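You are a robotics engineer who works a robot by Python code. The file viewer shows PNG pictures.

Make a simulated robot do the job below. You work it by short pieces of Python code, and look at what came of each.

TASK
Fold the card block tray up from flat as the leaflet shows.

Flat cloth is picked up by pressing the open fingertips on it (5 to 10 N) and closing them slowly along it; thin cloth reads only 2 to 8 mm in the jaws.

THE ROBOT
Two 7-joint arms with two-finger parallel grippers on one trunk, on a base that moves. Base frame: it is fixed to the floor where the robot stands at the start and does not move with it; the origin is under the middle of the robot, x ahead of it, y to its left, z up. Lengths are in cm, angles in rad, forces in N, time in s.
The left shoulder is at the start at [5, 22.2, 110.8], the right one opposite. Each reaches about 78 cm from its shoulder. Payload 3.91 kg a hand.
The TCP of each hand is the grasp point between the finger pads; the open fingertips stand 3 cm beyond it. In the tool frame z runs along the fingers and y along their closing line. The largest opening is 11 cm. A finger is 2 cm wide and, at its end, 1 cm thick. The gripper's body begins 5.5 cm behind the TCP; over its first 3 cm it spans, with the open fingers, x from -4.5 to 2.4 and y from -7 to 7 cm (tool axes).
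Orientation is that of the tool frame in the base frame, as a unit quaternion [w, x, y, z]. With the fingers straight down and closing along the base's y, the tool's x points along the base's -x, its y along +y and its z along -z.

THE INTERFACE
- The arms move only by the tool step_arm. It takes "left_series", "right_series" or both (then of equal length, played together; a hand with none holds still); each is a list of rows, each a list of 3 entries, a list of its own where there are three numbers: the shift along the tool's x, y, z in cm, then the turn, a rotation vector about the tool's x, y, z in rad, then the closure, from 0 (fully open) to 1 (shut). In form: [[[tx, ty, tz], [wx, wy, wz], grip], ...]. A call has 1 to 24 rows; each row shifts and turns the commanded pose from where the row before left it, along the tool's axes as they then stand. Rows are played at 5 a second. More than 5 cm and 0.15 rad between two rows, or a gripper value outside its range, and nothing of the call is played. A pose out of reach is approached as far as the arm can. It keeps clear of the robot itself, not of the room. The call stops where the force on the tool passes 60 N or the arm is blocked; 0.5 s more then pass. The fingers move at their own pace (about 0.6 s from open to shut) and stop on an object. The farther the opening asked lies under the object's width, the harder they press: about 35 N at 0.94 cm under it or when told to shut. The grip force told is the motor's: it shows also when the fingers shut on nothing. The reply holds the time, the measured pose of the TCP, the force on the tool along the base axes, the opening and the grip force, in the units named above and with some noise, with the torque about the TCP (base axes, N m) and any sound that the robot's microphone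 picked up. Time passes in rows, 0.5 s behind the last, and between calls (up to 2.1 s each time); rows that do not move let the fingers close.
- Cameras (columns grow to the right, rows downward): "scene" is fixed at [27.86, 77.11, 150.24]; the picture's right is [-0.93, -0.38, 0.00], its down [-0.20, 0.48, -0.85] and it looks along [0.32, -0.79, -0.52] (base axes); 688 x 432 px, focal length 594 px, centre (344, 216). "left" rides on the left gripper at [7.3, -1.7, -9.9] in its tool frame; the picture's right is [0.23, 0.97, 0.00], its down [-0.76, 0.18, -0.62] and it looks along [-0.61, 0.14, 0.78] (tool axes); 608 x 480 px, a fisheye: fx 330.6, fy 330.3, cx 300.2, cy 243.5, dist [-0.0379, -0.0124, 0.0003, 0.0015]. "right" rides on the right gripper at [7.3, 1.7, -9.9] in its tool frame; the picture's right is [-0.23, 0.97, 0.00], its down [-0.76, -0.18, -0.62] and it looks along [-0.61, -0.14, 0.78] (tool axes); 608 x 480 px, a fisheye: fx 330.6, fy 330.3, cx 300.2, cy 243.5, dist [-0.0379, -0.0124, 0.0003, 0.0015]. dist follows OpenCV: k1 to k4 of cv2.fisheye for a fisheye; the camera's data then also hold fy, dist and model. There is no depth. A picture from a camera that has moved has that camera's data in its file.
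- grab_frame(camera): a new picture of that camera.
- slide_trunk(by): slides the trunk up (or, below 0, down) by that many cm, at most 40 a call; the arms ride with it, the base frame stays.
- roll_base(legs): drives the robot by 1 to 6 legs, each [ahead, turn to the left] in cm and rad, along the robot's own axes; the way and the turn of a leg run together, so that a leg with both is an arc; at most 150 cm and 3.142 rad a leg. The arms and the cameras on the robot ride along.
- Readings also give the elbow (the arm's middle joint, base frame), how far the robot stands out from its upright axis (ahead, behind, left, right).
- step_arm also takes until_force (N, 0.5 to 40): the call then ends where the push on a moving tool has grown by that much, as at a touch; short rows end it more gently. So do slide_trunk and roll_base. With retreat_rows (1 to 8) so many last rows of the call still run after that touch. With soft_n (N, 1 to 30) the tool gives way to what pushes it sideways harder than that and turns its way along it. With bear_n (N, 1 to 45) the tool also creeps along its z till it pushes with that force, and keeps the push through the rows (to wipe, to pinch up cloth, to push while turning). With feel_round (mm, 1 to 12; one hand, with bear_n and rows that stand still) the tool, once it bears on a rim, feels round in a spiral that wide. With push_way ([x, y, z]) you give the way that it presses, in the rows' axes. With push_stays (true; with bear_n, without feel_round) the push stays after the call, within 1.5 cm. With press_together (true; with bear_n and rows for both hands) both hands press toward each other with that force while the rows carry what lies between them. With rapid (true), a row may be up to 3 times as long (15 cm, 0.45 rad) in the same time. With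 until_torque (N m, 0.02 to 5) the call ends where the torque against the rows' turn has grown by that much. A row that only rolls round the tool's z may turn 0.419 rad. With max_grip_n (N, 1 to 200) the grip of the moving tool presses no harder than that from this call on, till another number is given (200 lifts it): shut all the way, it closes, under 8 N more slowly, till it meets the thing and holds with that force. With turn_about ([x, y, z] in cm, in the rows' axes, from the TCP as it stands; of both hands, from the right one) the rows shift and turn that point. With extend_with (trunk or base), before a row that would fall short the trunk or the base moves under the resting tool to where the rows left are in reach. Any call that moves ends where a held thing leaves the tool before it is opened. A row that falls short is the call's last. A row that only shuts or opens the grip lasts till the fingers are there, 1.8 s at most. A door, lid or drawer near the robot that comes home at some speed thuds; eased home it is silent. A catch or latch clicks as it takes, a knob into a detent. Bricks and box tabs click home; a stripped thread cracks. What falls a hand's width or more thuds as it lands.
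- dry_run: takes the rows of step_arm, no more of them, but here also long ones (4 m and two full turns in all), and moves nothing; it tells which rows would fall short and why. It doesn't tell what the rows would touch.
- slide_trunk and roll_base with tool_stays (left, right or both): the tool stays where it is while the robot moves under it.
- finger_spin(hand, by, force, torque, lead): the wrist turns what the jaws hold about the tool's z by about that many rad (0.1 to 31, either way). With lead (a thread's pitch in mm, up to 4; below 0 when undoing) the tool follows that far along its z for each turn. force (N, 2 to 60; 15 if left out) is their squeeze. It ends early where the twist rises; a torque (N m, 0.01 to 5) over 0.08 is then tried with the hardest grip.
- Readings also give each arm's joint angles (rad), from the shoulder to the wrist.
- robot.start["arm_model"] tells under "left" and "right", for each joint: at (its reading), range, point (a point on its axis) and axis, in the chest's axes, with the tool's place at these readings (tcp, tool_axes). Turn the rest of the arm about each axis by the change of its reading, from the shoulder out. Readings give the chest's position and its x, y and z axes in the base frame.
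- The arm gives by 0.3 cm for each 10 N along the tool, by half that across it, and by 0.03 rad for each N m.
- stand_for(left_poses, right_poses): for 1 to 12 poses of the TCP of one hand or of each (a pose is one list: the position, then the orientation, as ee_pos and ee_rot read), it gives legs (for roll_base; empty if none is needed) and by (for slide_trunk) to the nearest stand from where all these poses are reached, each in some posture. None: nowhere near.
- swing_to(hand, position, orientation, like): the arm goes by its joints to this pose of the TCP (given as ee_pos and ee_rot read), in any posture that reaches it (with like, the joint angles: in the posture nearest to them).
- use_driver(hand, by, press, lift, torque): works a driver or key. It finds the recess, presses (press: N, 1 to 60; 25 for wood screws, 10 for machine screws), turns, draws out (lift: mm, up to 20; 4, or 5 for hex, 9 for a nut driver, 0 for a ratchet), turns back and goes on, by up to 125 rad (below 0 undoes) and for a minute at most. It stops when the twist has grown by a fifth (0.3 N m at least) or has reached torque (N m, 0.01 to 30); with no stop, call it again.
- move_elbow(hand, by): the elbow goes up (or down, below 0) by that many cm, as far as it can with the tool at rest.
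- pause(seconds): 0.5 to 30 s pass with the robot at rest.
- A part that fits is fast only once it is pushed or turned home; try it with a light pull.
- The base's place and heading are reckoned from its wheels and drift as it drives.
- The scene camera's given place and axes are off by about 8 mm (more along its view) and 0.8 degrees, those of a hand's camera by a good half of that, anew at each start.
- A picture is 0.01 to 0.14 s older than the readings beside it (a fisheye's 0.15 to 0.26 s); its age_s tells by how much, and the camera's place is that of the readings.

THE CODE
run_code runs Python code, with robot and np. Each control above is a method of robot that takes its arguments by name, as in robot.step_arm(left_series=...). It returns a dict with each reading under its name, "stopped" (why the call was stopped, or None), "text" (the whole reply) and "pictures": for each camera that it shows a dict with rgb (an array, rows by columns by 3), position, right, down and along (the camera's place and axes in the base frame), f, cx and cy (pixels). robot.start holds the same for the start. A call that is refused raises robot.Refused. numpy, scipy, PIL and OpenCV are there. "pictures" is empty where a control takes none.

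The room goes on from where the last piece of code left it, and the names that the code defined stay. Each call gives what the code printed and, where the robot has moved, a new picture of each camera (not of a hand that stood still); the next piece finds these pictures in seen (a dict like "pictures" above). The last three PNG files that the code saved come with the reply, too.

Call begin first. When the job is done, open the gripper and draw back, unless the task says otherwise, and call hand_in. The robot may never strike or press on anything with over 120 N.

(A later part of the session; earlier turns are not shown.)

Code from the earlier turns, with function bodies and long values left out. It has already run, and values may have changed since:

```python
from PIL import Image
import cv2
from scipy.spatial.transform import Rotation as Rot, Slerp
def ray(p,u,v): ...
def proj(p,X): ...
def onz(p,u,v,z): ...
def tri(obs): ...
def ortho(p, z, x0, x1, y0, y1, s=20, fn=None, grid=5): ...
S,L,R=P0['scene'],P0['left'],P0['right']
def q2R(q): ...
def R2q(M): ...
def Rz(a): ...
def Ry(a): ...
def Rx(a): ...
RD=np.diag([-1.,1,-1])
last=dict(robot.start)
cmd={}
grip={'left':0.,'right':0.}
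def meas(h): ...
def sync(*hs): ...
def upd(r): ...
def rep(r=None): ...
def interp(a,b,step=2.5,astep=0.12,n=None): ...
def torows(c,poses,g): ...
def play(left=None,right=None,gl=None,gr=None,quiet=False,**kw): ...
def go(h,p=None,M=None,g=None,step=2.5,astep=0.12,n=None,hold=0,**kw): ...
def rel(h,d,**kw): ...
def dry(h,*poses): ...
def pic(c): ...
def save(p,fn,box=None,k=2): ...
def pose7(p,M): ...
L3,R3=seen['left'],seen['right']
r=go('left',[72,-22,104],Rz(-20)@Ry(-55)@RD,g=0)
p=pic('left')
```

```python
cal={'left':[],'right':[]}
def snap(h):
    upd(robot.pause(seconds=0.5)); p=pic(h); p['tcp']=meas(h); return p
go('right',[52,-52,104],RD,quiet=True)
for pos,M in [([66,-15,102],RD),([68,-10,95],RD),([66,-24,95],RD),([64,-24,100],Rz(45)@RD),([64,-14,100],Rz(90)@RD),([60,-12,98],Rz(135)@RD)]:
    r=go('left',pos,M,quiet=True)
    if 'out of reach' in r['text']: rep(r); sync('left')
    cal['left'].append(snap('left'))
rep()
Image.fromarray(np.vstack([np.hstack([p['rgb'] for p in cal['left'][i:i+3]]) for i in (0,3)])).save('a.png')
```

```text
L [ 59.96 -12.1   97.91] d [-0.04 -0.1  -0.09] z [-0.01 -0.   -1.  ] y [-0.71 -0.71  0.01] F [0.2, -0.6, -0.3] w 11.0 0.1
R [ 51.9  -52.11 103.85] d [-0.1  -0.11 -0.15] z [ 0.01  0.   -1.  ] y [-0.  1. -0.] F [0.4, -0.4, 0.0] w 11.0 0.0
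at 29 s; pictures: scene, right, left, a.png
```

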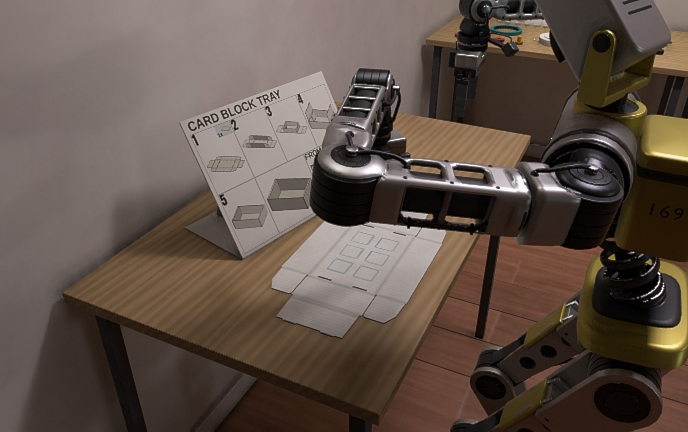

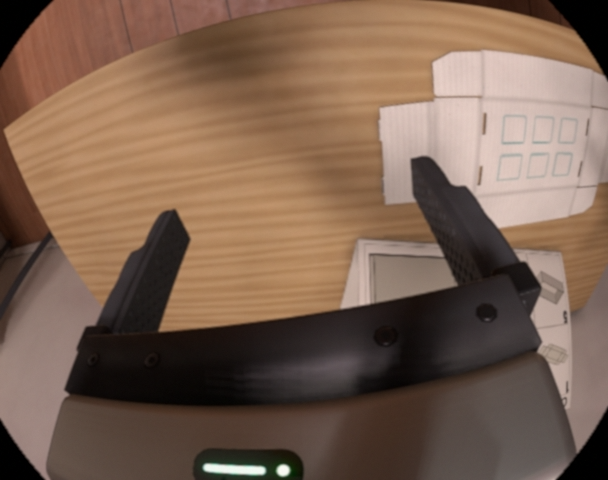

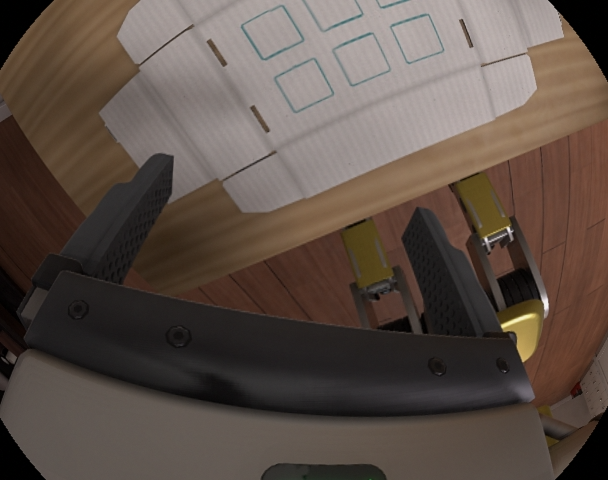

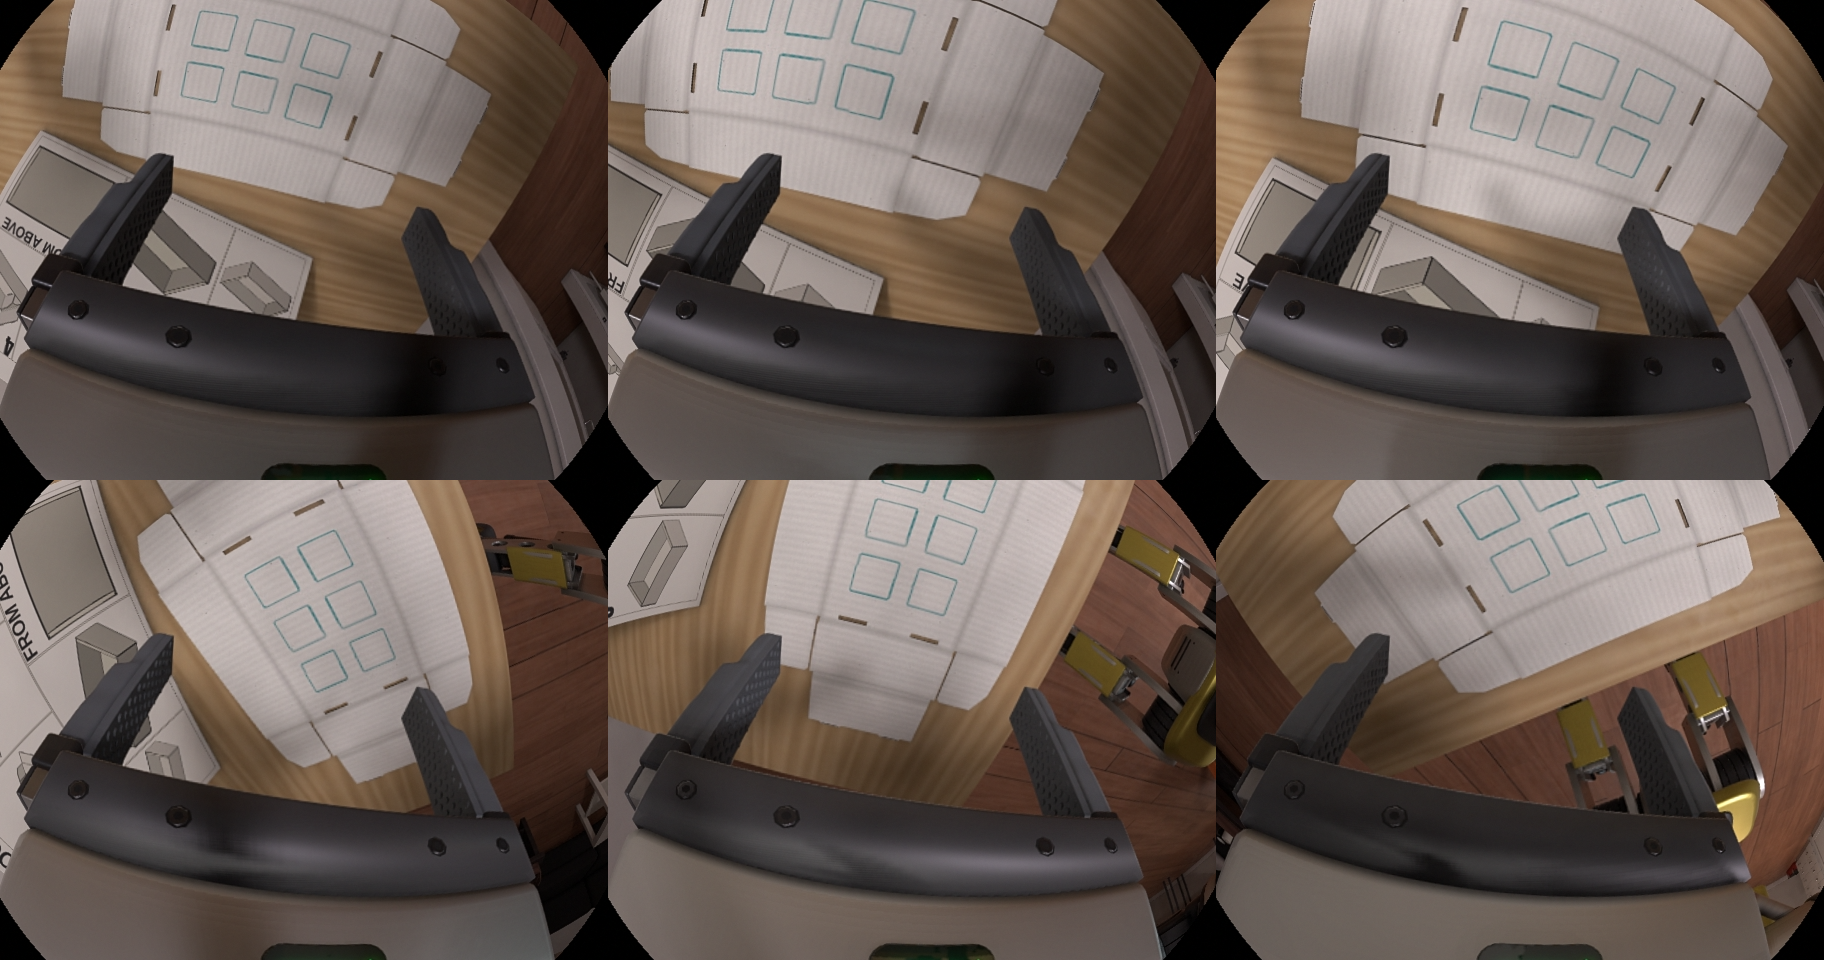

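```python
for pos,M in [([64,-4,92],Rz(90)@RD),([57,-18,90],Rz(0)@RD)]:
    r=go('left',pos,M,quiet=True)
    if 'out of reach' in r['text']: rep(r); sync('left')
    cal['left'].append(snap('left'))
go('left',[58,12,100],RD,quiet=True)
for pos,M in [([62,-25,102],RD),([62,-30,93],RD),([60,-16,92],RD),([62,-20,100],Rz(-45)@RD),([63,-28,98],Rz(-90)@RD),([60,-28,98],Rz(-135)@RD)]:
    r=go('right',pos,M,quiet=True)
    if 'out of reach' in r['text']: rep(r); sync('right')
    cal['right'].append(snap('right'))
rep()
Image.fromarray(np.vstack([np.hstack([p['rgb'] for p in cal['right'][i:i+3]]) for i in (0,3)])).save('a.png')
```

```text
L [58.04 11.85 99.9 ] d [ 0.04 -0.15 -0.1 ] z [-0.  0. -1.] y [-0.01  1.    0.  ] F [0.5, -0.5, -1.1] w 11.0 0.2
R [ 59.79 -30.71 102.21] d [-2.21 -5.71  0.21] z [ 0.01  0.01 -1.  ] y [-0.    1.    0.01] F [0.9, -1.2, -0.3] w 11.0 0.0
  stopped: None ['right hand out of reach, approached as far as the arm can: row 10 (row 10: joint 1, 2 at its end (1 is at the shoulder); short by 1.0 cm and 0.0 rad)', "right joints allow a turn about the tool's z of: [4.887, -1.047]"]
L [58.06 11.87 99.89] d [ 0.06 -0.13 -0.11] z [-0.  0. -1.] y [-0.01  1.    0.  ] F [-0.7, -0.6, -0.3] w 11.0 0.0
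R [ 60.17 -30.75 100.99] d [-1.83 -0.75  7.99] z [ 0.  0. -1.] y [-0.  1.  0.] F [-0.5, -0.7, -0.5] w 11.0 0.2
  stopped: None ['right hand out of reach, approached as far as the arm can: row 1 (row 1: joint 1, 2 at its end (1 is at the shoulder); short by 1.3 cm and 0.0 rad)', "right joints allow a turn about the tool's z of: [4.887, -1.047]"]
L [58.07 11.86 99.89] d [ 0.07 -0.14 -0.11] z [-0.  0. -1.] y [-0.01  1.    0.  ] F [-0.2, -0.1, -0.7] w 11.0 0.1
R [ 60.16 -30.73 100.98] d [  0.16 -14.73   8.98] z [ 0.  0. -1.] y [-0.  1.  0.] F [0.7, 0.4, 0.5] w 11.0 0.1
  stopped: None ['right hand out of reach, approached as far as the arm can: row 1 (row 1: joint 1, 2 at its end (1 is at the shoulder); short by 2.4 cm and 0.0 rad)', "right joints allow a turn about the tool's z of: [4.887, -1.047]"]
L [58.06 11.86 99.89] d [ 0.06 -0.14 -0.11] z [-0.  0. -1.] y [-0.01  1.    0.  ] F [-0.2, 0.1, -0.4] w 11.0 0.0
R [ 60.   -30.54 101.09] d [ -2.   -10.54   1.09] z [ 0.01  0.01 -1.  ] y [0.01 1.   0.01] F [0.5, 0.1, 0.7] w 11.0 0.0
  stopped: None ['right hand out of reach, approached as far as the arm can: row 1 (row 1: joint 1, 2 at its end (1 is at the shoulder); short by 1.5 cm and 0.105 rad)', "right joints allow a turn about the tool's z of: [4.887, -1.047]"]
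L [58.06 11.85 99.89] d [ 0.06 -0.15 -0.11] z [-0.  0. -1.] y [-0.01  1.    0.  ] F [0.6, -0.3, -0.9] w 11.0 0.1
R [ 60.14 -30.58 100.74] d [-2.86 -2.58  2.74] z [ 0.01  0.01 -1.  ] y [0.13 0.99 0.01] F [0.9, -0.5, 0.3] w 11.0 0.0
  stopped: None ['right hand out of reach, approached as far as the arm can: row 2 (row 2: joint 1, 2 at its end (1 is at the shoulder); short by 0.6 cm and 0.122 rad)', "right joints allow a turn about the tool's z of: [4.712, -1.047]"]
L [58.06 11.87 99.9 ] d [ 0.06 -0.13 -0.1 ] z [-0.  0. -1.] y [-0.01  1.    0.  ] F [0.0, 1.4, -1.0] w 11.0 0.1
R [ 59.91 -30.5  100.34] d [-0.09 -2.5   2.34] z [ 0.01  0.02 -1.  ] y [0.41 0.91 0.02] F [-0.6, 0.2, 0.7] w 11.0 0.1
  stopped: None ['right hand out of reach, approached as far as the arm can: row 3 (row 3: joint 1, 2 at its end (1 is at the shoulder); short by 0.3 cm and 0.052 rad)', "right joints allow a turn about the tool's z of: [4.538, -1.396]"]
L [58.07 11.86 99.89] d [ 0.07 -0.14 -0.11] z [-0.  0. -1.] y [-0.01  1.    0.  ] F [0.0, -0.3, -0.8] w 11.0 0.0
R [ 59.91 -30.51 100.34] d [ 0.   -0.01  0.  ] z [ 0.01  0.02 -1.  ] y [0.41 0.91 0.02] F [-0.1, 0.1, 0.2] w 11.0 0.1
at 47 s; pictures: scene, right, left, a.png
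```

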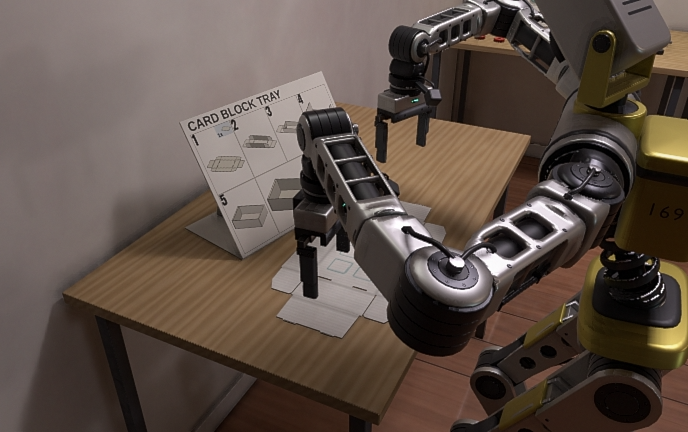

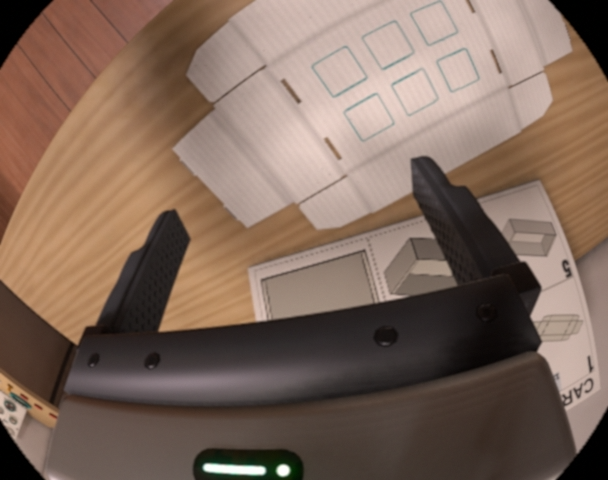

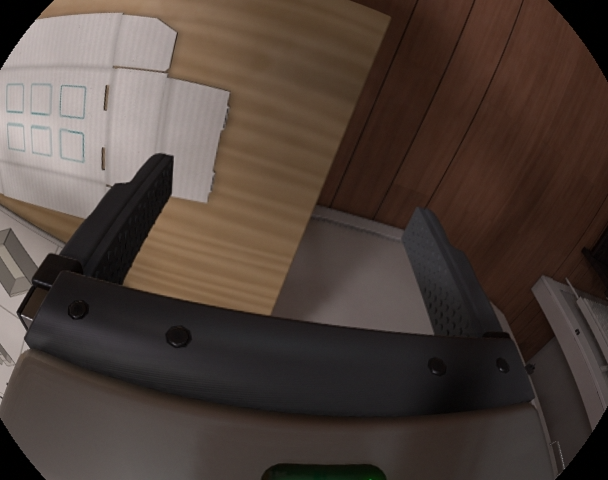

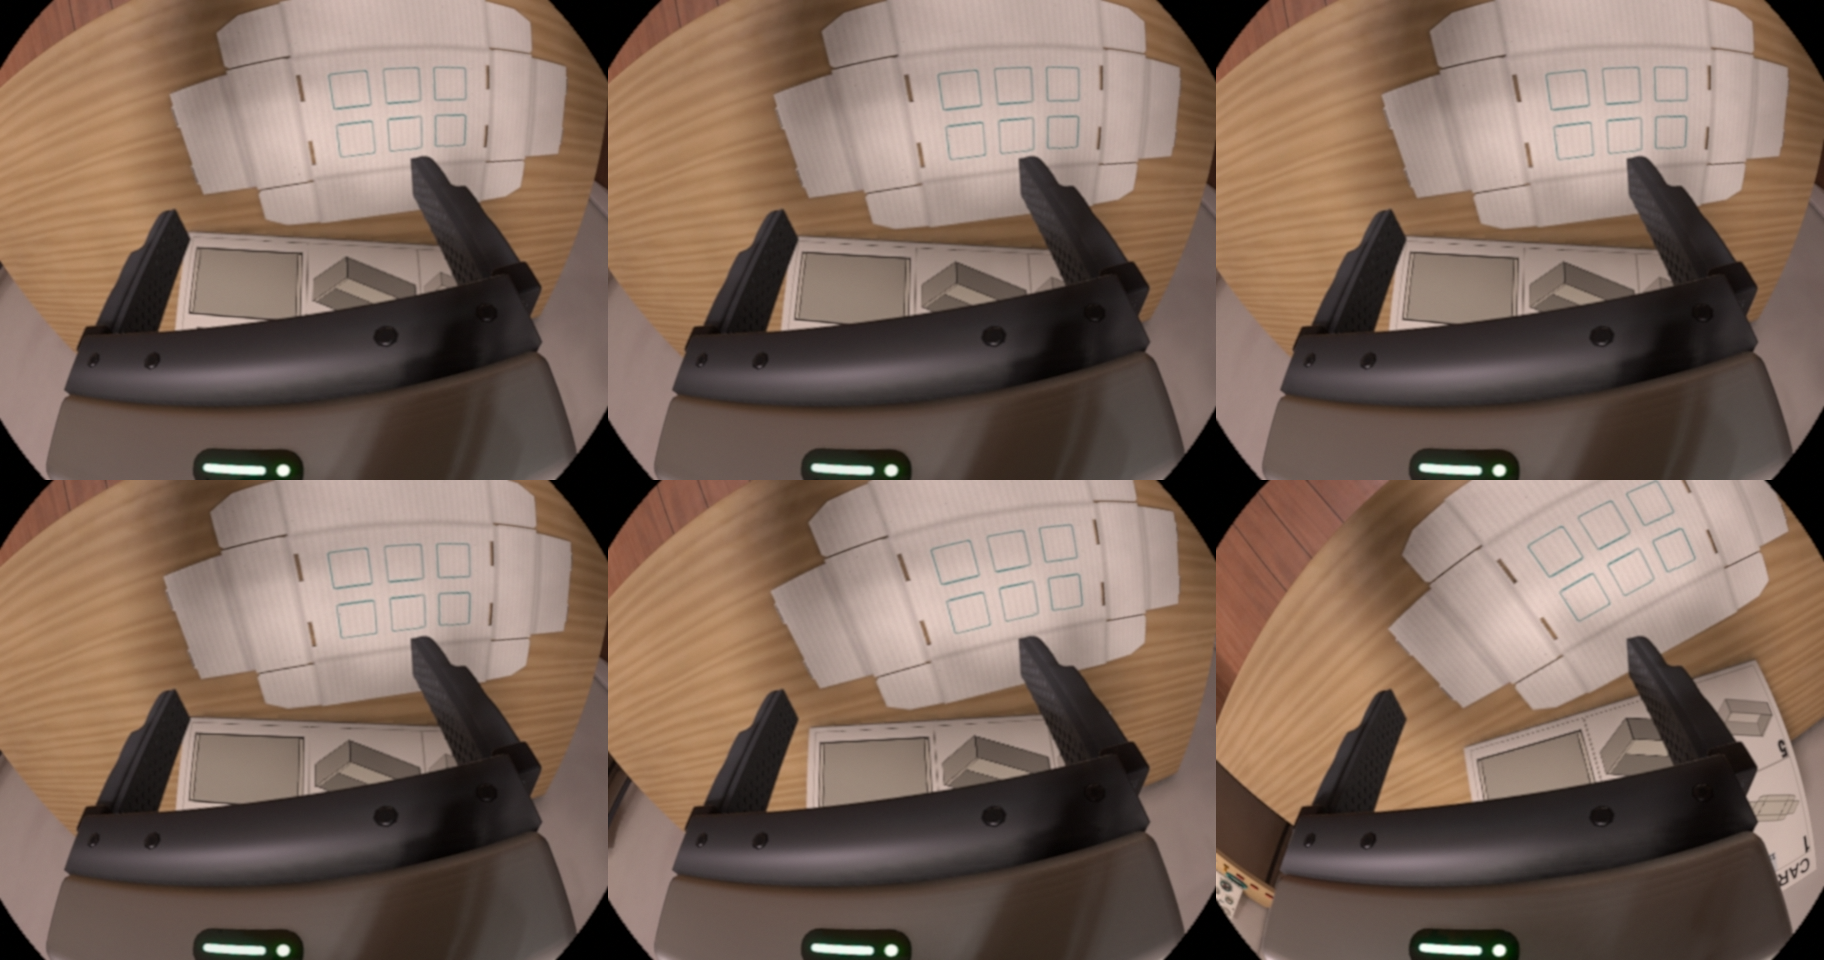

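```python
from scipy.optimize import least_squares
AM=robot.start['arm_model']
def fk(h,q,world=True):
    m=AM[h]; Rr=np.eye(3); t=np.zeros(3); pts=[]
    for i in range(7):
        a=np.array(m['axis'][i]);a=a/np.linalg.norm(a);p=np.array(m['point'][i])
        pts.append(Rr@p+t)
        Ri=Rot.from_rotvec(a*(q[i]-m['at'][i])).as_matrix()
        t=t+Rr@(p-Ri@p); Rr=Rr@Ri
    P=Rr@np.array(m['tcp'])+t; M=Rr@np.array(m['tool_axes']).T; pts=np.array(pts)
    if world:
        C=np.array(last['chest axes']).T; c=np.array(last['chest position'])
        return C@P+c,C@M,pts@C.T+c
    return P,M,pts
for h in ('left','right'):
    P,M,pts=fk(h,last[h+'_joint angles']); print(h,last[h+'_joint angles'],P,meas(h)[0],pts[3],last[h+'_elbow'],np.linalg.norm(M-meas(h)[1]))
def ik(h,p,M,q0,w=0.02):
    lo,hi=np.array(AM[h]['range']).T
    q0=np.clip(q0,lo+1e-3,hi-1e-3)
    def f(q):
        P,Mq,_=fk(h,q); return np.r_[P-p,20*Rot.from_matrix(M.T@Mq).as_rotvec(),w*(q-q0)]
    s=least_squares(f,q0,bounds=(lo,hi)); return s.x,np.linalg.norm(s.fun[:6])
for sg in [(1,1,-1,1,-1,1,1),(1,1,1,1,1,1,1),(1,1,-1,1,1,1,1),(1,1,1,1,-1,1,1),(1,1,-1,1,-1,-1,1),(1,1,1,1,1,-1,1)]:
    q=np.array([1.85, 0.89, -1.417, 1.957, -1.258, 1.843, -2.016])
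    print(sg,fk('right',q*sg,False)[0],fk('left',q,False)[0],fk('right',q*sg,False)[1][:,0])
```

```text
left [1.756, 1.3, -1.492, 2.061, -1.403, 1.775, -2.302] [58.105 11.864 99.86 ] [58.07 11.86 99.89] [ 37.786  31.393 112.747] [37.69, 31.6, 112.55] 0.003713987781410289
right [-1.154, 2.559, 1.356, 1.866, -1.236, 1.475, -1.538] [ 60.087 -30.431 100.335] [ 59.91 -30.51 100.34] [ 47.128 -56.591 120.873] [47.03, -56.59, 121.04] 0.0010149614893684373
(1, 1, -1, 1, -1, 1, 1) [  0.706 -51.51  -15.532] [38.018 20.079 -4.838] [ 0.659 -0.752  0.009]
(1, 1, 1, 1, 1, 1, 1) [ 38.014 -20.077  -4.828] [38.018 20.079 -4.838] [-1.     0.002  0.001]
(1, 1, -1, 1, 1, 1, 1) [ -4.794 -48.159  18.691] [38.018 20.079 -4.838] [ 0.236  0.865 -0.442]
(1, 1, 1, 1, -1, 1, 1) [ 24.538 -23.43   27.107] [38.018 20.079 -4.838] [ 0.498 -0.811  0.307]
(1, 1, -1, 1, -1, -1, 1) [ -1.787 -58.895  20.229] [38.018 20.079 -4.838] [-0.13  -0.987 -0.095]
(1, 1, 1, 1, 1, -1, 1) [ 33.807 -28.908  30.441] [38.018 20.079 -4.838] [-0.654  0.723  0.223]
at 47 s; pictures: none, as the robot has not moved
```

```python
_play=play
def play(left=None,right=None,gl=None,gr=None,quiet=False,**kw):
    ser={'left':left,'right':right}; gs={'left':gl,'right':gr}
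    hs=[h for h in ser if ser[h] is not None]
    n=max(len(ser[h]) for h in hs)
    for h in hs:
        ser[h]=list(ser[h])+[ser[h][-1]]*(n-len(ser[h]))
        g=gs[h] if gs[h] is not None else grip[h]
        gs[h]=(list(g)+[g[-1]]*(n-len(g))) if hasattr(g,'__len__') else [g]*n
    for i in range(0,n,24):
        a={h+'_series':torows(cmd[h],ser[h][i:i+24],gs[h][i:i+24]) for h in hs}
        r=upd(robot.step_arm(**a,**kw))
        for h in hs:
            cmd[h]=(np.array(ser[h][i:i+24][-1][0],float),ser[h][i:i+24][-1][1]); grip[h]=gs[h][i:i+24][-1]
        if 'out of reach' in r['text']:
            rep(r); sync(*hs); raise RuntimeError('out of reach')
        if r['stopped'] or 'bear_n' in kw:
            sync(*hs); break
    if not quiet: rep(r)
    return r
def rep(r=None,hs=('left','right')):
    r=r or last
    for h in hs:
        p,M=meas(h)
        print(h[0].upper(),p,'d',(p-cmd[h][0]).round(2),'z',M[:,2].round(2),'y',M[:,1].round(2),'F',last[h+'_ft_force'],'w',last[h+'_grip_width'],last[h+'_finger_force'])
    extra=[l for l in r['text'].split('\n') if 'joints allow' not in l and not any(l.startswith(k) for k in ('t:','left_','right_','trunk t','robot x','stands','chest'))]
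    if r.get('stopped') or extra: print('  stopped:',r.get('stopped'),extra)
sync()
go('right',[48,-58,106],RD)
qn=[1.756, 1.3, -1.492, 2.061, -1.403, 1.775, -2.302]
r=upd(robot.swing_to(hand='right',position=[48,-58,106],orientation=R2q(RD),like=qn));sync();print(r['text'])
```

```text
L [58.07 11.88 99.88] d [ 0.    0.02 -0.01] z [-0.  0. -1.] y [-0.01  1.    0.  ] F [0.0, -0.2, -0.8] w 11.0 0.0
R [ 48.11 -57.91 105.99] d [ 0.11  0.09 -0.01] z [ 0.  0. -1.] y [0. 1. 0.] F [0.0, 0.6, 0.1] w 11.0 0.0
t: 54.6
left_ee_pos: [58.07, 11.86, 99.89]
left_ee_rot: [0.0, -0.003, 1.0, 0.001]
left_ft_force: [-0.3, 0.1, -0.5]
left_moment: [0.01, 0.03, -0.06]
left_grip_width: 11.0
left_finger_force: 0.1
left_joint angles: [1.798, 1.293, -1.51, 2.051, -1.382, 1.791, -2.3]
left_elbow: [38.03, 31.23, 112.42]
right_ee_pos: [47.93, -57.97, 105.92]
right_ee_rot: [0.002, 0.002, 1.0, 0.003]
right_ft_force: [0.2, 0.3, 0.0]
right_moment: [-0.05, -0.02, 0.04]
right_grip_width: 11.0
right_finger_force: 0.1
right_joint angles: [-0.771, 1.621, 1.309, 2.077, -1.255, 2.009, -2.567]
right_elbow: [25.34, -70.28, 112.23]
trunk travel left (down, up): [-35.0, 13.2]
robot x, y, heading: [20.17, -18.15, -0.054]
stands out: [40.9, 29.3, 56.6, 58.0]
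chest position: [20.23, -18.1, 109.87]
chest axes: [[0.9985, -0.0554, 0.0], [0.0554, 0.9985, 0.0], [0.0, 0.0, 1.0]]
at 55 s; pictures: scene, right
```

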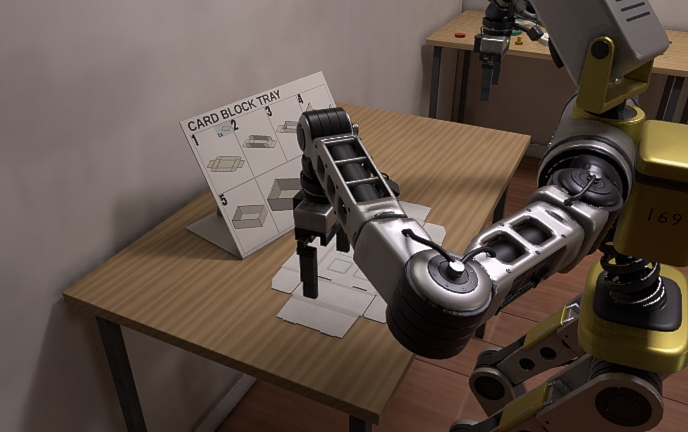

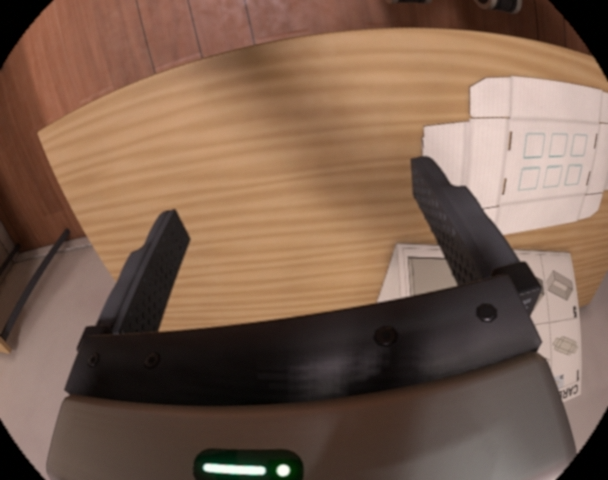

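```python
tp=np.array([52,-54,100.])
q,e=ik('right',tp,RD,np.array([1.2,1.45,-0.9,2.05,-1.38,1.79,-2.3]));print(q,e,fk('right',q)[2][3])
q0=np.array(last['right_joint angles'])
for t in np.linspace(0,1,6): print(fk('right',q0+(q-q0)*t)[0])
r=upd(robot.swing_to(hand='right',position=tp.tolist(),orientation=R2q(RD),like=q.tolist()));sync();print(r['right_joint angles'],r['right_elbow']);rep(r)
```

```text
[ 1.261  1.362 -0.891  2.11  -1.427  1.925 -2.445] 5.41095038516707e-06 [ 30.088 -69.741 108.732]
[ 47.912 -57.993 105.902]
[ 47.631 -58.901 104.416]
[ 48.013 -58.718 102.663]
[ 49.089 -57.492 101.135]
[ 50.559 -55.672 100.209]
[ 52. -54. 100.]
[-0.74, 1.78, 1.051, 2.087, -1.281, 1.751, -2.484] [28.58, -69.81, 113.29]
L [58.07 11.86 99.89] d [0. 0. 0.] z [-0.  0. -1.] y [-0.01  1.    0.  ] F [-0.3, 0.0, 0.0] w 11.0 0.0
R [ 52.14 -54.01  99.86] d [0. 0. 0.] z [-0.  0. -1.] y [0.01 1.   0.  ] F [-0.7, -0.4, 0.0] w 11.0 0.1
at 59 s; pictures: scene, right
```

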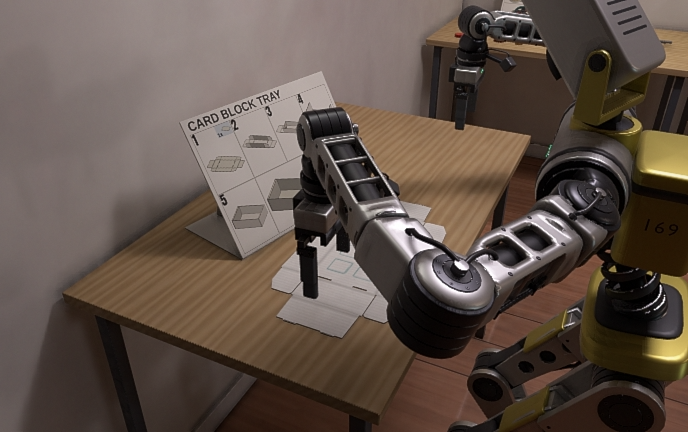

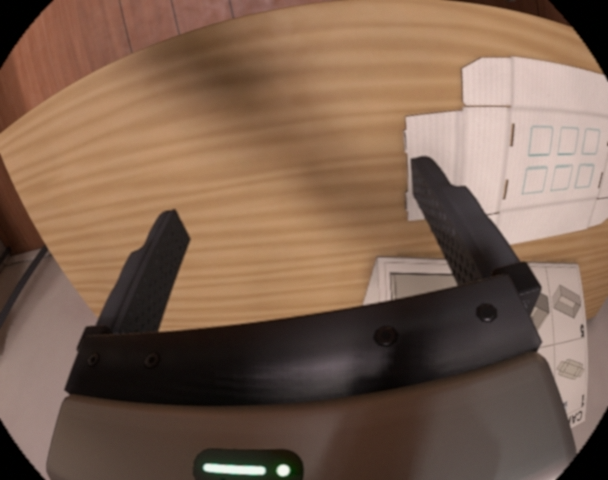

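```python
go('right',[54,-50,92],RD,quiet=True)
r=upd(robot.move_elbow(hand='right',by=-14));sync();print(r['right_joint angles'],r['right_elbow']);rep(r)
r=go('right',[60,-36,92],RD);print(r['right_joint angles'],r['right_elbow'])
```

```text
[-1.098, 1.871, 1.127, 2.152, -1.456, 1.506, -2.353] [32.52, -69.1, 112.85]
L [58.06 11.86 99.93] d [0. 0. 0.] z [-0.  0. -1.] y [-0.01  1.    0.  ] F [0.8, 0.4, 0.3] w 11.0 0.0
R [ 53.81 -49.85  92.11] d [0. 0. 0.] z [ 0.   -0.01 -1.  ] y [-0.    1.   -0.01] F [0.5, 0.8, -0.1] w 11.0 0.1
  stopped: None ['right hand out of reach, approached as far as the arm can: row 1']
L [58.07 11.85 99.9 ] d [ 0.01 -0.01 -0.03] z [-0.  0. -1.] y [-0.01  1.    0.  ] F [-0.5, 0.5, -0.4] w 11.0 0.1
R [ 60.14 -36.1   92.03] d [ 0.14 -0.1   0.03] z [-0.  0. -1.] y [-0.  1.  0.] F [-0.4, -0.3, 0.8] w 11.0 0.0
[-1.002, 2.513, 0.92, 1.937, -1.218, 1.162, -2.115] [44.79, -57.84, 122.04]
at 63 s; pictures: scene, right
```

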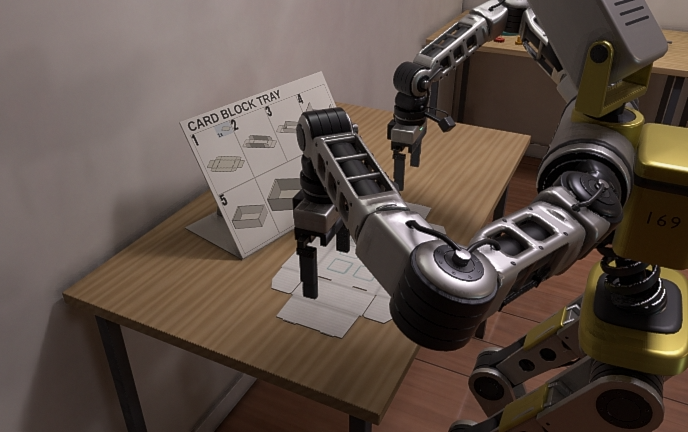

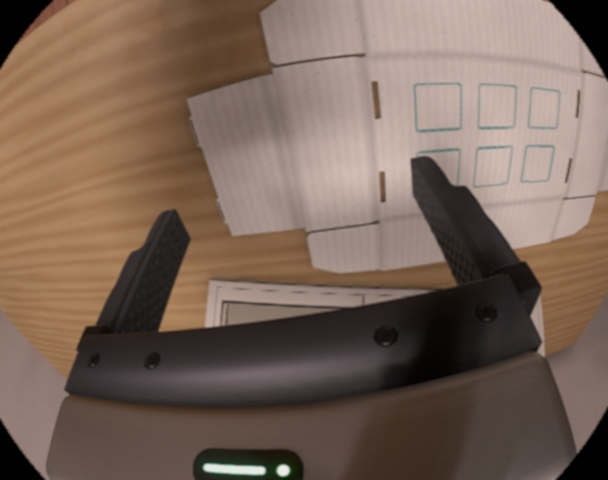

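```python
go('right',[52,-54,102],RD,quiet=True)
tp=np.array([55,-24,103.])
q,e=ik('right',tp,RD,np.array([1.85,0.7,-1.4,1.9,-1.25,1.8,-2.0]));print(q,e,fk('right',q)[2][3])
q0=np.array(last['right_joint angles'])
for t in np.linspace(0,1,6): print(fk('right',q0+(q-q0)*t)[0])
try:
    r=upd(robot.swing_to(hand='right',position=tp.tolist(),orientation=R2q(RD),like=q.tolist()));sync();print(r['right_joint angles'],r['right_elbow']);rep(r)
except robot.Refused as e: print(e)
```

```text
[ 1.836  0.414 -1.452  1.915 -1.264  1.696 -1.662] 1.0804434895574838e-05 [ 50.501 -52.209 117.803]
[ 52.166 -54.114 102.093]
[ 51.319 -55.772  99.611]
[ 53.863 -49.925  97.597]
[ 56.634 -39.408  99.184]
[ 56.261 -29.159 102.055]
[ 55. -24. 103.]
[1.859, 0.414, -1.48, 1.913, -1.251, 1.674, -1.667] [50.18, -52.21, 118.52]
L [58.07 11.87 99.89] d [0. 0. 0.] z [-0.  0. -1.] y [-0.01  1.    0.  ] F [-0.2, 0.3, 0.3] w 11.0 0.1
R [ 54.95 -23.96 102.94] d [0. 0. 0.] z [ 0.  0. -1.] y [0. 1. 0.] F [0.1, -0.5, -0.7] w 11.0 0.1
at 70 s; pictures: scene, right
```

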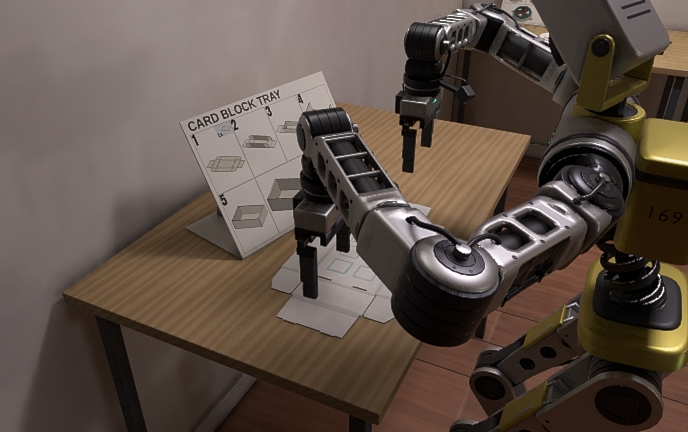

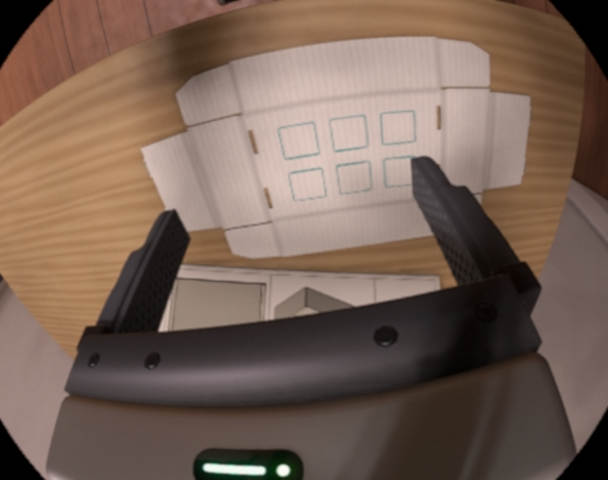

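```python
cal['right']=[cal['right'][0],cal['right'][5]]
for pos,M in [([57,-22,90],RD),([62,-30,93],RD),([60,-16,94],RD),([62,-20,100],Rz(-45)@RD),([63,-34,93],Rz(-90)@RD),([60,-28,98],Rz(-135)@RD)]:
    r=go('right',pos,M,quiet=True)
    cal['right'].append(snap('right'))
go('right',[56,-54,90],RD,g=1,quiet=True)
go('left',[58,11,90],RD,g=1,quiet=True)
for h in ('left','right'):
    rel(h,[0,0,-7],quiet=True)
    r=rel(h,[0,0,-4],step=0.17,until_force=3)
    upd(robot.pause(seconds=1));rep()
    sync(h); rel(h,[0,0,3],quiet=True)
```

```text
L [57.92 11.19 81.1 ] d [0. 0. 0.] z [-0. -0. -1.] y [ 0.  1. -0.] F [-0.2, 0.5, -0.2] w 0.0 26.1
R [ 56.14 -53.85  90.09] d [0.14 0.15 0.09] z [ 0.  0. -1.] y [0. 1. 0.] F [-0.2, -0.1, 0.0] w 0.04 27.1
  stopped: stopped in row 15 (left hand): the force on the tool changed by as much as was asked; the commanded pose now lies on the row's line, as far along as the tool got ["stopped in row 15 (left hand): the force on the tool changed by as much as was asked; the commanded pose now lies on the row's line, as far along as the tool got"]
L [57.92 11.2  81.1 ] d [0.   0.01 0.  ] z [-0. -0. -1.] y [ 0.  1. -0.] F [0.1, 0.5, 0.2] w 0.0 25.7
R [ 56.15 -53.84  90.09] d [0.15 0.16 0.09] z [ 0.  0. -1.] y [0. 1. 0.] F [0.4, -0.1, -1.0] w 0.04 27.0
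L [57.94 11.02 83.88] d [ 0.02 -0.18 -0.22] z [-0. -0. -1.] y [ 0.  1. -0.] F [0.4, -0.4, 0.3] w 0.0 25.5
R [ 56.19 -54.04  80.96] d [0. 0. 0.] z [ 0.  0. -1.] y [0. 1. 0.] F [0.1, 0.2, -0.8] w 0.04 26.9
  stopped: stopped in row 15 (right hand): the force on the tool changed by as much as was asked; the commanded pose now lies on the row's line, as far along as the tool got ["stopped in row 15 (right hand): the force on the tool changed by as much as was asked; the commanded pose now lies on the row's line, as far along as the tool got"]
L [57.95 11.02 83.89] d [ 0.03 -0.18 -0.21] z [-0. -0. -1.] y [ 0.  1. -0.] F [-0.3, -0.6, 0.2] w 0.0 25.8
R [ 56.19 -54.05  80.96] d [ 0.   -0.01  0.  ] z [ 0.  0. -1.] y [0. 1. 0.] F [0.3, 0.5, 1.4] w 0.04 27.8
at 101 s; pictures: scene, right, left
```

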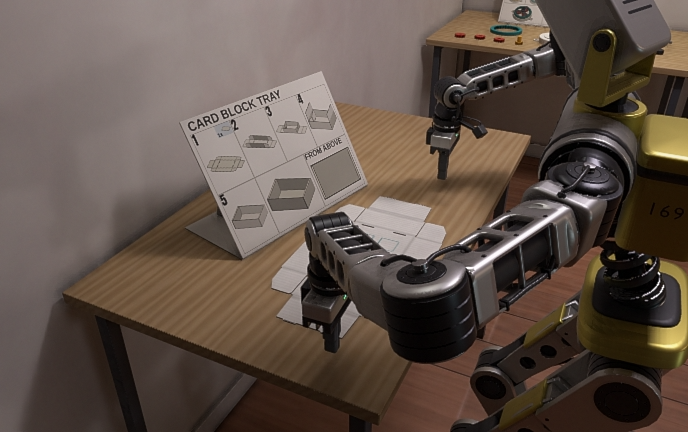

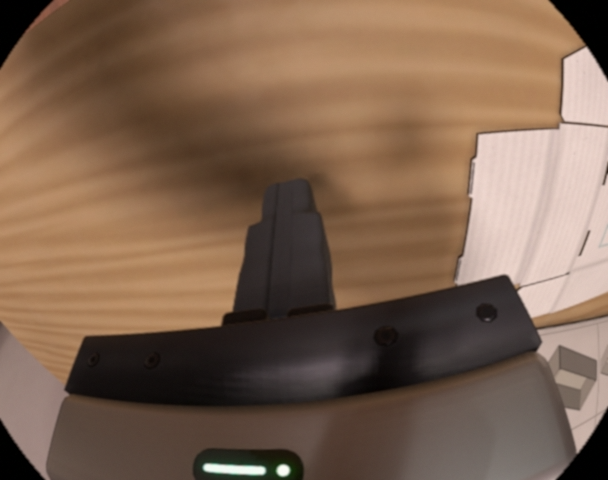

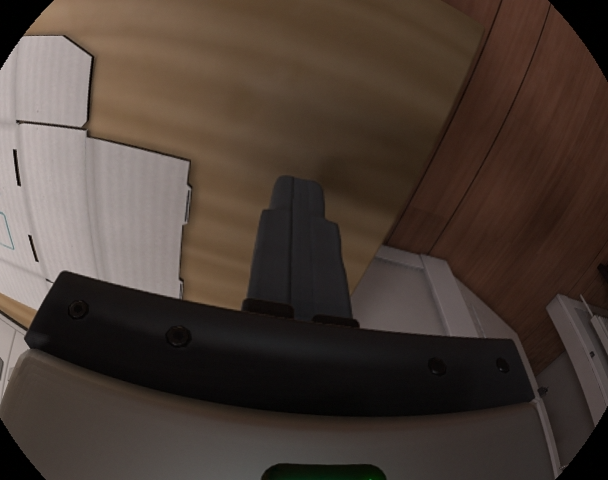

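```python
from scipy import ndimage as ndi
def fr(B): # B=(x,y,yaw deg)
    return np.array([B[0],B[1],0.]),Rz(B[2])
def orthoB(p,B,z,a,b,s=20):
    us=a-(np.arange(int(2*a*s))+.5)/s; vs=b-(np.arange(int(2*b*s))+.5)/s
    U,V=np.meshgrid(us,vs,indexing='ij'); o,M=fr(B)
    P=np.stack([U,V,np.full_like(U,z)],-1)@M.T+o
    uv=proj(p,P).astype(np.float32)
    return cv2.remap(p['rgb'],uv[...,0],uv[...,1],cv2.INTER_CUBIC),P
B=np.array([63.9,-19.9,-3.3])
def feats(p,B,z=78.15,pitch=(5.75,5.75),dbg=False):
    s=20;a,b=10,14
    im,P=orthoB(p,B,z,a,b,s); f=im.astype(np.float32)
    rr=f[...,0]/(f[...,1]+5); bl=cv2.medianBlur(rr,5); bg=ndi.median_filter(rr[::4,::4],9); bg=cv2.resize(bg,rr.shape[::-1])
    blue=np.clip(bg-rr,0,0.3)*(f.sum(-1)>230)
    T=np.zeros((101,101),np.float32);cv2.rectangle(T,(10,10),(90,90),1,3);T=cv2.GaussianBlur(T,(0,0),2)
    m=cv2.matchTemplate(blue.astype(np.float32),T,cv2.TM_CCOEFF_NORMED)
    out=[]
    for i in (-.5,.5):
        for j in (-1,0,1):
            r0=int((a-i*pitch[0])*s)-50;c0=int((b-j*pitch[1])*s)-50;w=30
            sub=m[r0-w:r0+w,c0-w:c0+w];k=np.unravel_index(sub.argmax(),sub.shape)
            if sub.max()>0.68:
                X=P[r0-w+k[0]+50,c0-w+k[1]+50]; out.append((('s',i,j),proj(p,X),sub.max()))
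    g=f[...,2]/cv2.resize(ndi.median_filter(f[::4,::4,2],11),rr.shape[::-1]).clip(20)
    dk=np.clip(0.85-g,0,1)
    for i in (-1,1):
        for j in (-1,1):
            r0=int((a-i*3.85)*s);c0=int((b-j*10.85)*s)
            sub=dk[r0-50:r0+50,c0-25:c0+25]; lab,n=ndi.label(sub>0.1)
            for l in range(1,n+1):
                ys,xs=np.nonzero(lab==l)
                if 52<np.ptp(ys)<70 and np.ptp(xs)<14 and ys.min()>0 and ys.max()<99:
                    X=P[int(round(r0-50+(ys.min()+ys.max())/2)),int(round(c0-25+xs.mean()))]; out.append((('t',i,j),proj(p,X),1))
    return out
obs={h:[feats(p,B) for p in cal[h]] for h in cal}
print({h:[len(o) for o in obs[h]] for h in obs})
def corr(p,c):
    q=dict(p);A=np.stack([p['right'],p['down'],p['along']],1)
    A2=A@Rot.from_rotvec(c[3:6]).as_matrix()
    q['position']=p['position']+A@c[:3];q['right'],q['down'],q['along']=A2.T;return q
def mp(k,g): return np.array([k[1]*g[0],k[2]*g[1],0]) if k[0]=='s' else np.array([k[1]*g[2],k[2]*g[3],-0.08])
def res(x):
    o,M=fr(x[:3]);o[2]=x[3];g=x[4:8];r=[]
    for n,h in enumerate(('left','right')):
        c=x[8+6*n:14+6*n]
        for p,ob in zip(cal[h],obs[h]):
            q=corr(p,c)
            for k,uv,sc in ob: r+=list(proj(q,M@mp(k,g)+o)-uv)
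        r+=list(c[:3]/0.3)+list(c[3:]/0.006)
    r.append((x[3]-78.15)/0.03)
    return np.array(r)
x0=np.r_[B,78.15,5.75,5.75,3.85,10.85,np.zeros(12)]
print(np.std(res(x0)))
so=least_squares(res,x0,loss='soft_l1');print(np.std(so.fun),so.x)
CC={'left':so.x[8:14],'right':so.x[14:20]};B=so.x[:3].copy();G=so.x[4:8].copy()
ims=[orthoB(corr(p,CC['left']),B,78.15,16,27,30)[0] for p in (cal['left'][2],cal['left'][1])]
def gridB(im,a,b,s,step=1):
    im=im.copy()
    for u in range(-int(a),int(a)+1,step):
        for v in range(-int(b),int(b)+1,step):
            cv2.circle(im,(int((b-v)*s),int((a-u)*s)),2 if (u%5==0 and v%5==0) else 1,(255,0,0) if (u%5==0 and v%5==0) else (0,0,255),-1)
    return im
Image.fromarray(gridB(ims[0],16,27,30)).save('a.png');Image.fromarray(gridB(ims[1],16,27,30)).save('b.png')
```

```text
{'left': [10, 7, 10, 10, 6, 7, 3, 9], 'right': [10, 9, 8, 9, 9, 9, 3, 7]}
3.212119424791087
0.768514779385275 [ 63.702 -19.472  -3.164  78.155   5.744   5.635   3.776  10.645   0.197
   0.049   0.659   0.012   0.005  -0.008   0.294  -0.519   0.014  -0.013
   0.003   0.006]
at 101 s; pictures: a.png, b.png
```

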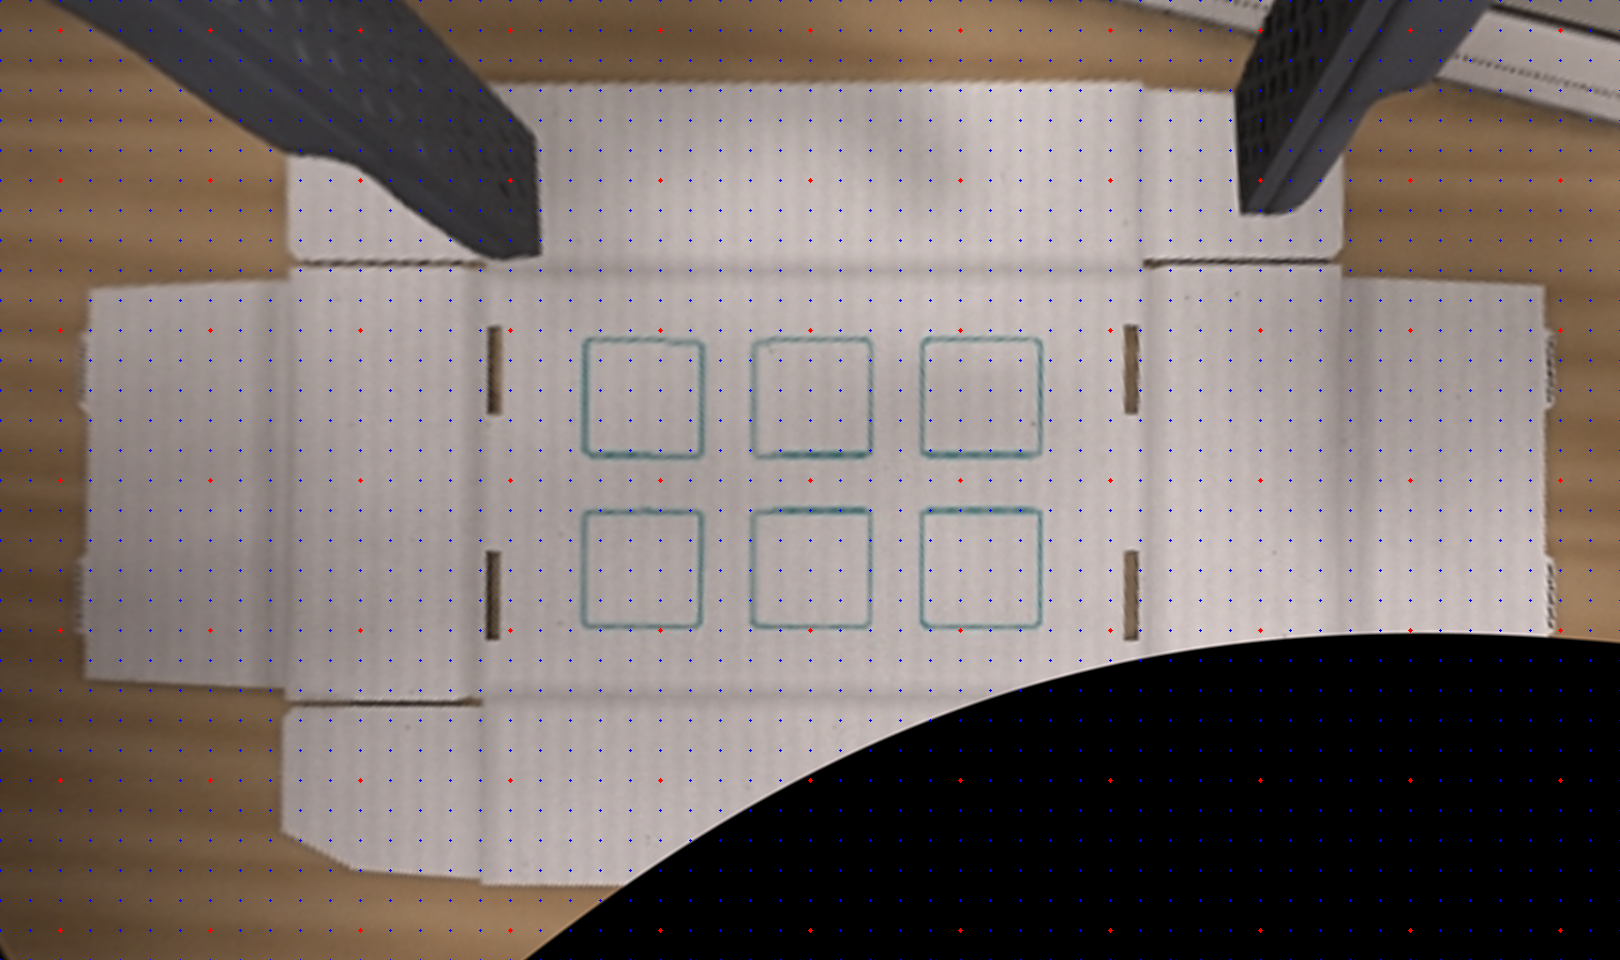

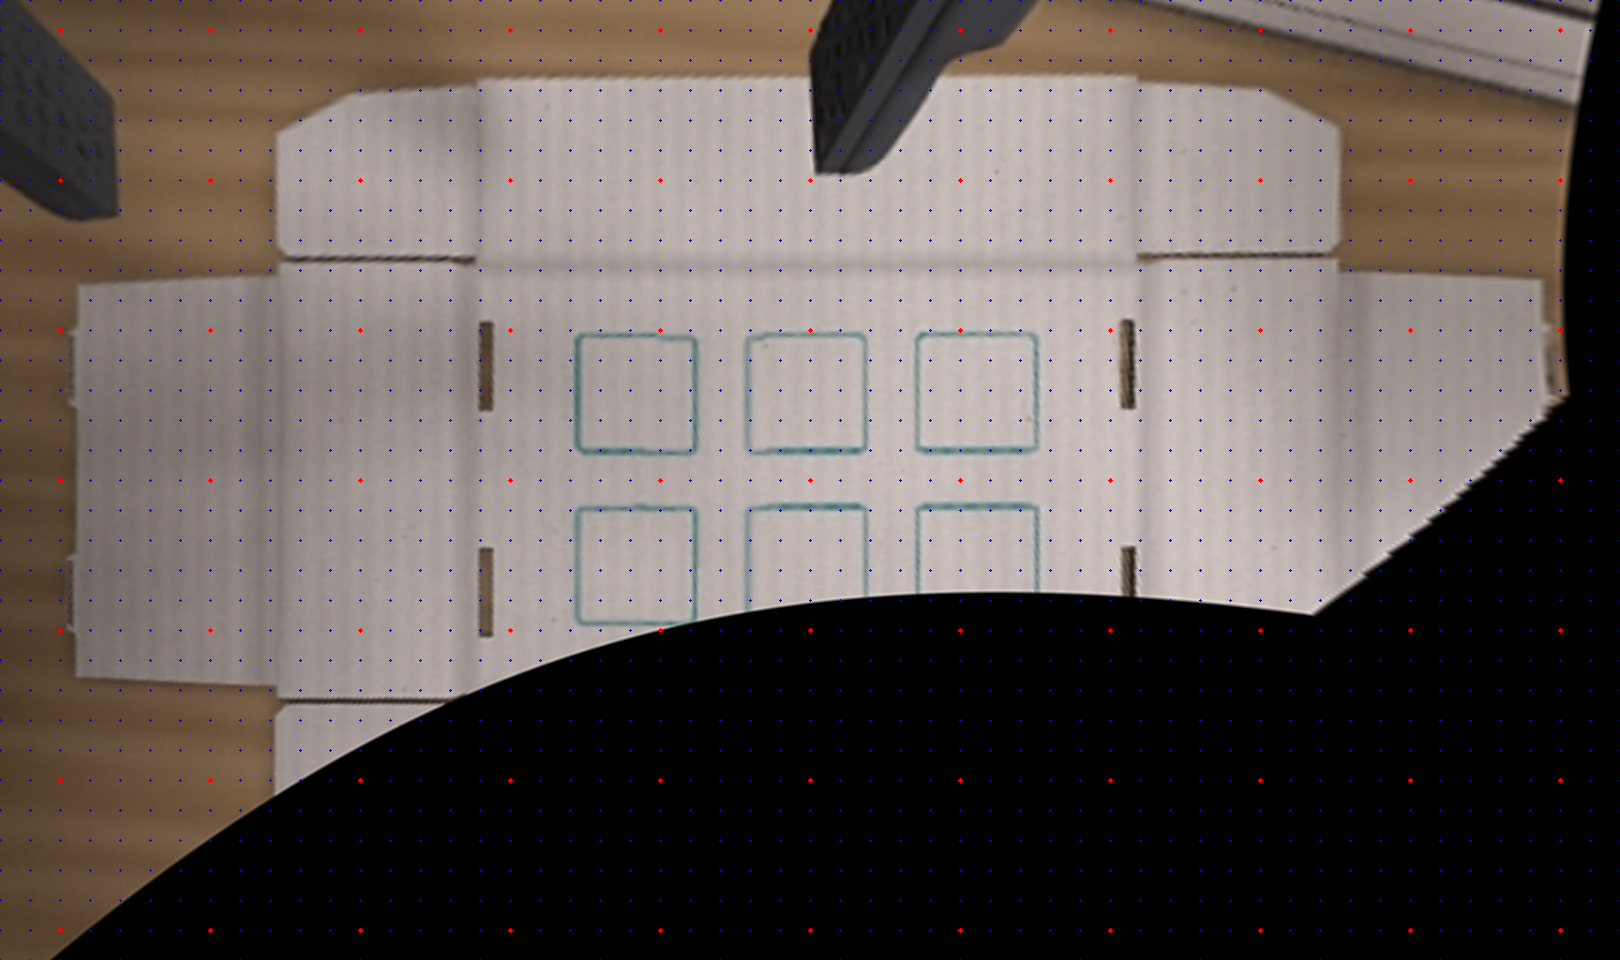

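```python
ZT=77.95
def W(u,v,h=0,Bb=None):
    o,M=fr(B if Bb is None else Bb); return o+M@np.array([u,v,0.])+[0,0,ZT+h]
def toB(X):
    o,M=fr(B); return M.T@(np.array(X)-o)-[0,0,ZT]
def ori(yaw,lu=0,lv=0):
    # yaw about vertical in blank frame; lu: hand's top leans to +u by lu deg; lv: leans to +v
    return Rz(B[2])@Ry(lu)@Rx(-lv)@Rz(yaw)@RD
def tp(u,v,h,M,c=(0,0,3)): return (W(u,v,h)-M@np.array(c,float),M)
def at(h,c=(0,0,3),m=True):
    p,M=meas(h) if m else cmd[h]; return toB(p+M@np.array(c,float))
def cam(h):
    p=pic(h); return corr(p,CC[h]) if h in CC else p
def goyaw(h,pose,via,**kw):
    go(h,(cmd[h][0]+pose[0])/2,via,quiet=True,**kw); return go(h,*pose,**kw)
# finger profile from picture
p=corr(seen['left'],CC['left']);P,M=meas('left')
for uv in [(277,177),(294,176),(322,183),(271,209),(262,210),(326,221),(340,225),(249,297),(351,317),(243,302),(358,324)]:
    o,d=ray(p,*uv);o=M.T@(o-P);d=M.T@d;print(uv,o+d*(1-o[0])/d[0])
save(seen['left'],'a.png',(220,150,390,340),5)
rel('left',[0,0,6],quiet=True);rel('right',[0,0,8],quiet=True)
Mh=ori(180,20)
dry('right',(cmd['right'][0],ori(-90)),tp(3,0,6,Mh),tp(3,0,0,Mh))
```

```text
(277, 177) [ 1.    -1.062  2.649]
(294, 176) [ 1.    -0.358  3.068]
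(322, 183) [1.    0.859 2.978]
(271, 209) [ 1.    -1.113  0.135]
(262, 210) [ 1.    -1.412 -0.037]
(326, 221) [1.    0.843 0.075]
(340, 225) [1.    1.352 0.005]
(249, 297) [ 1.    -1.363 -4.016]
(351, 317) [ 1.     1.263 -4.149]
(243, 302) [ 1.    -1.488 -4.213]
(358, 324) [ 1.     1.431 -4.355]
every row is in reach
at 104 s; pictures: scene, right, left, a.png
```

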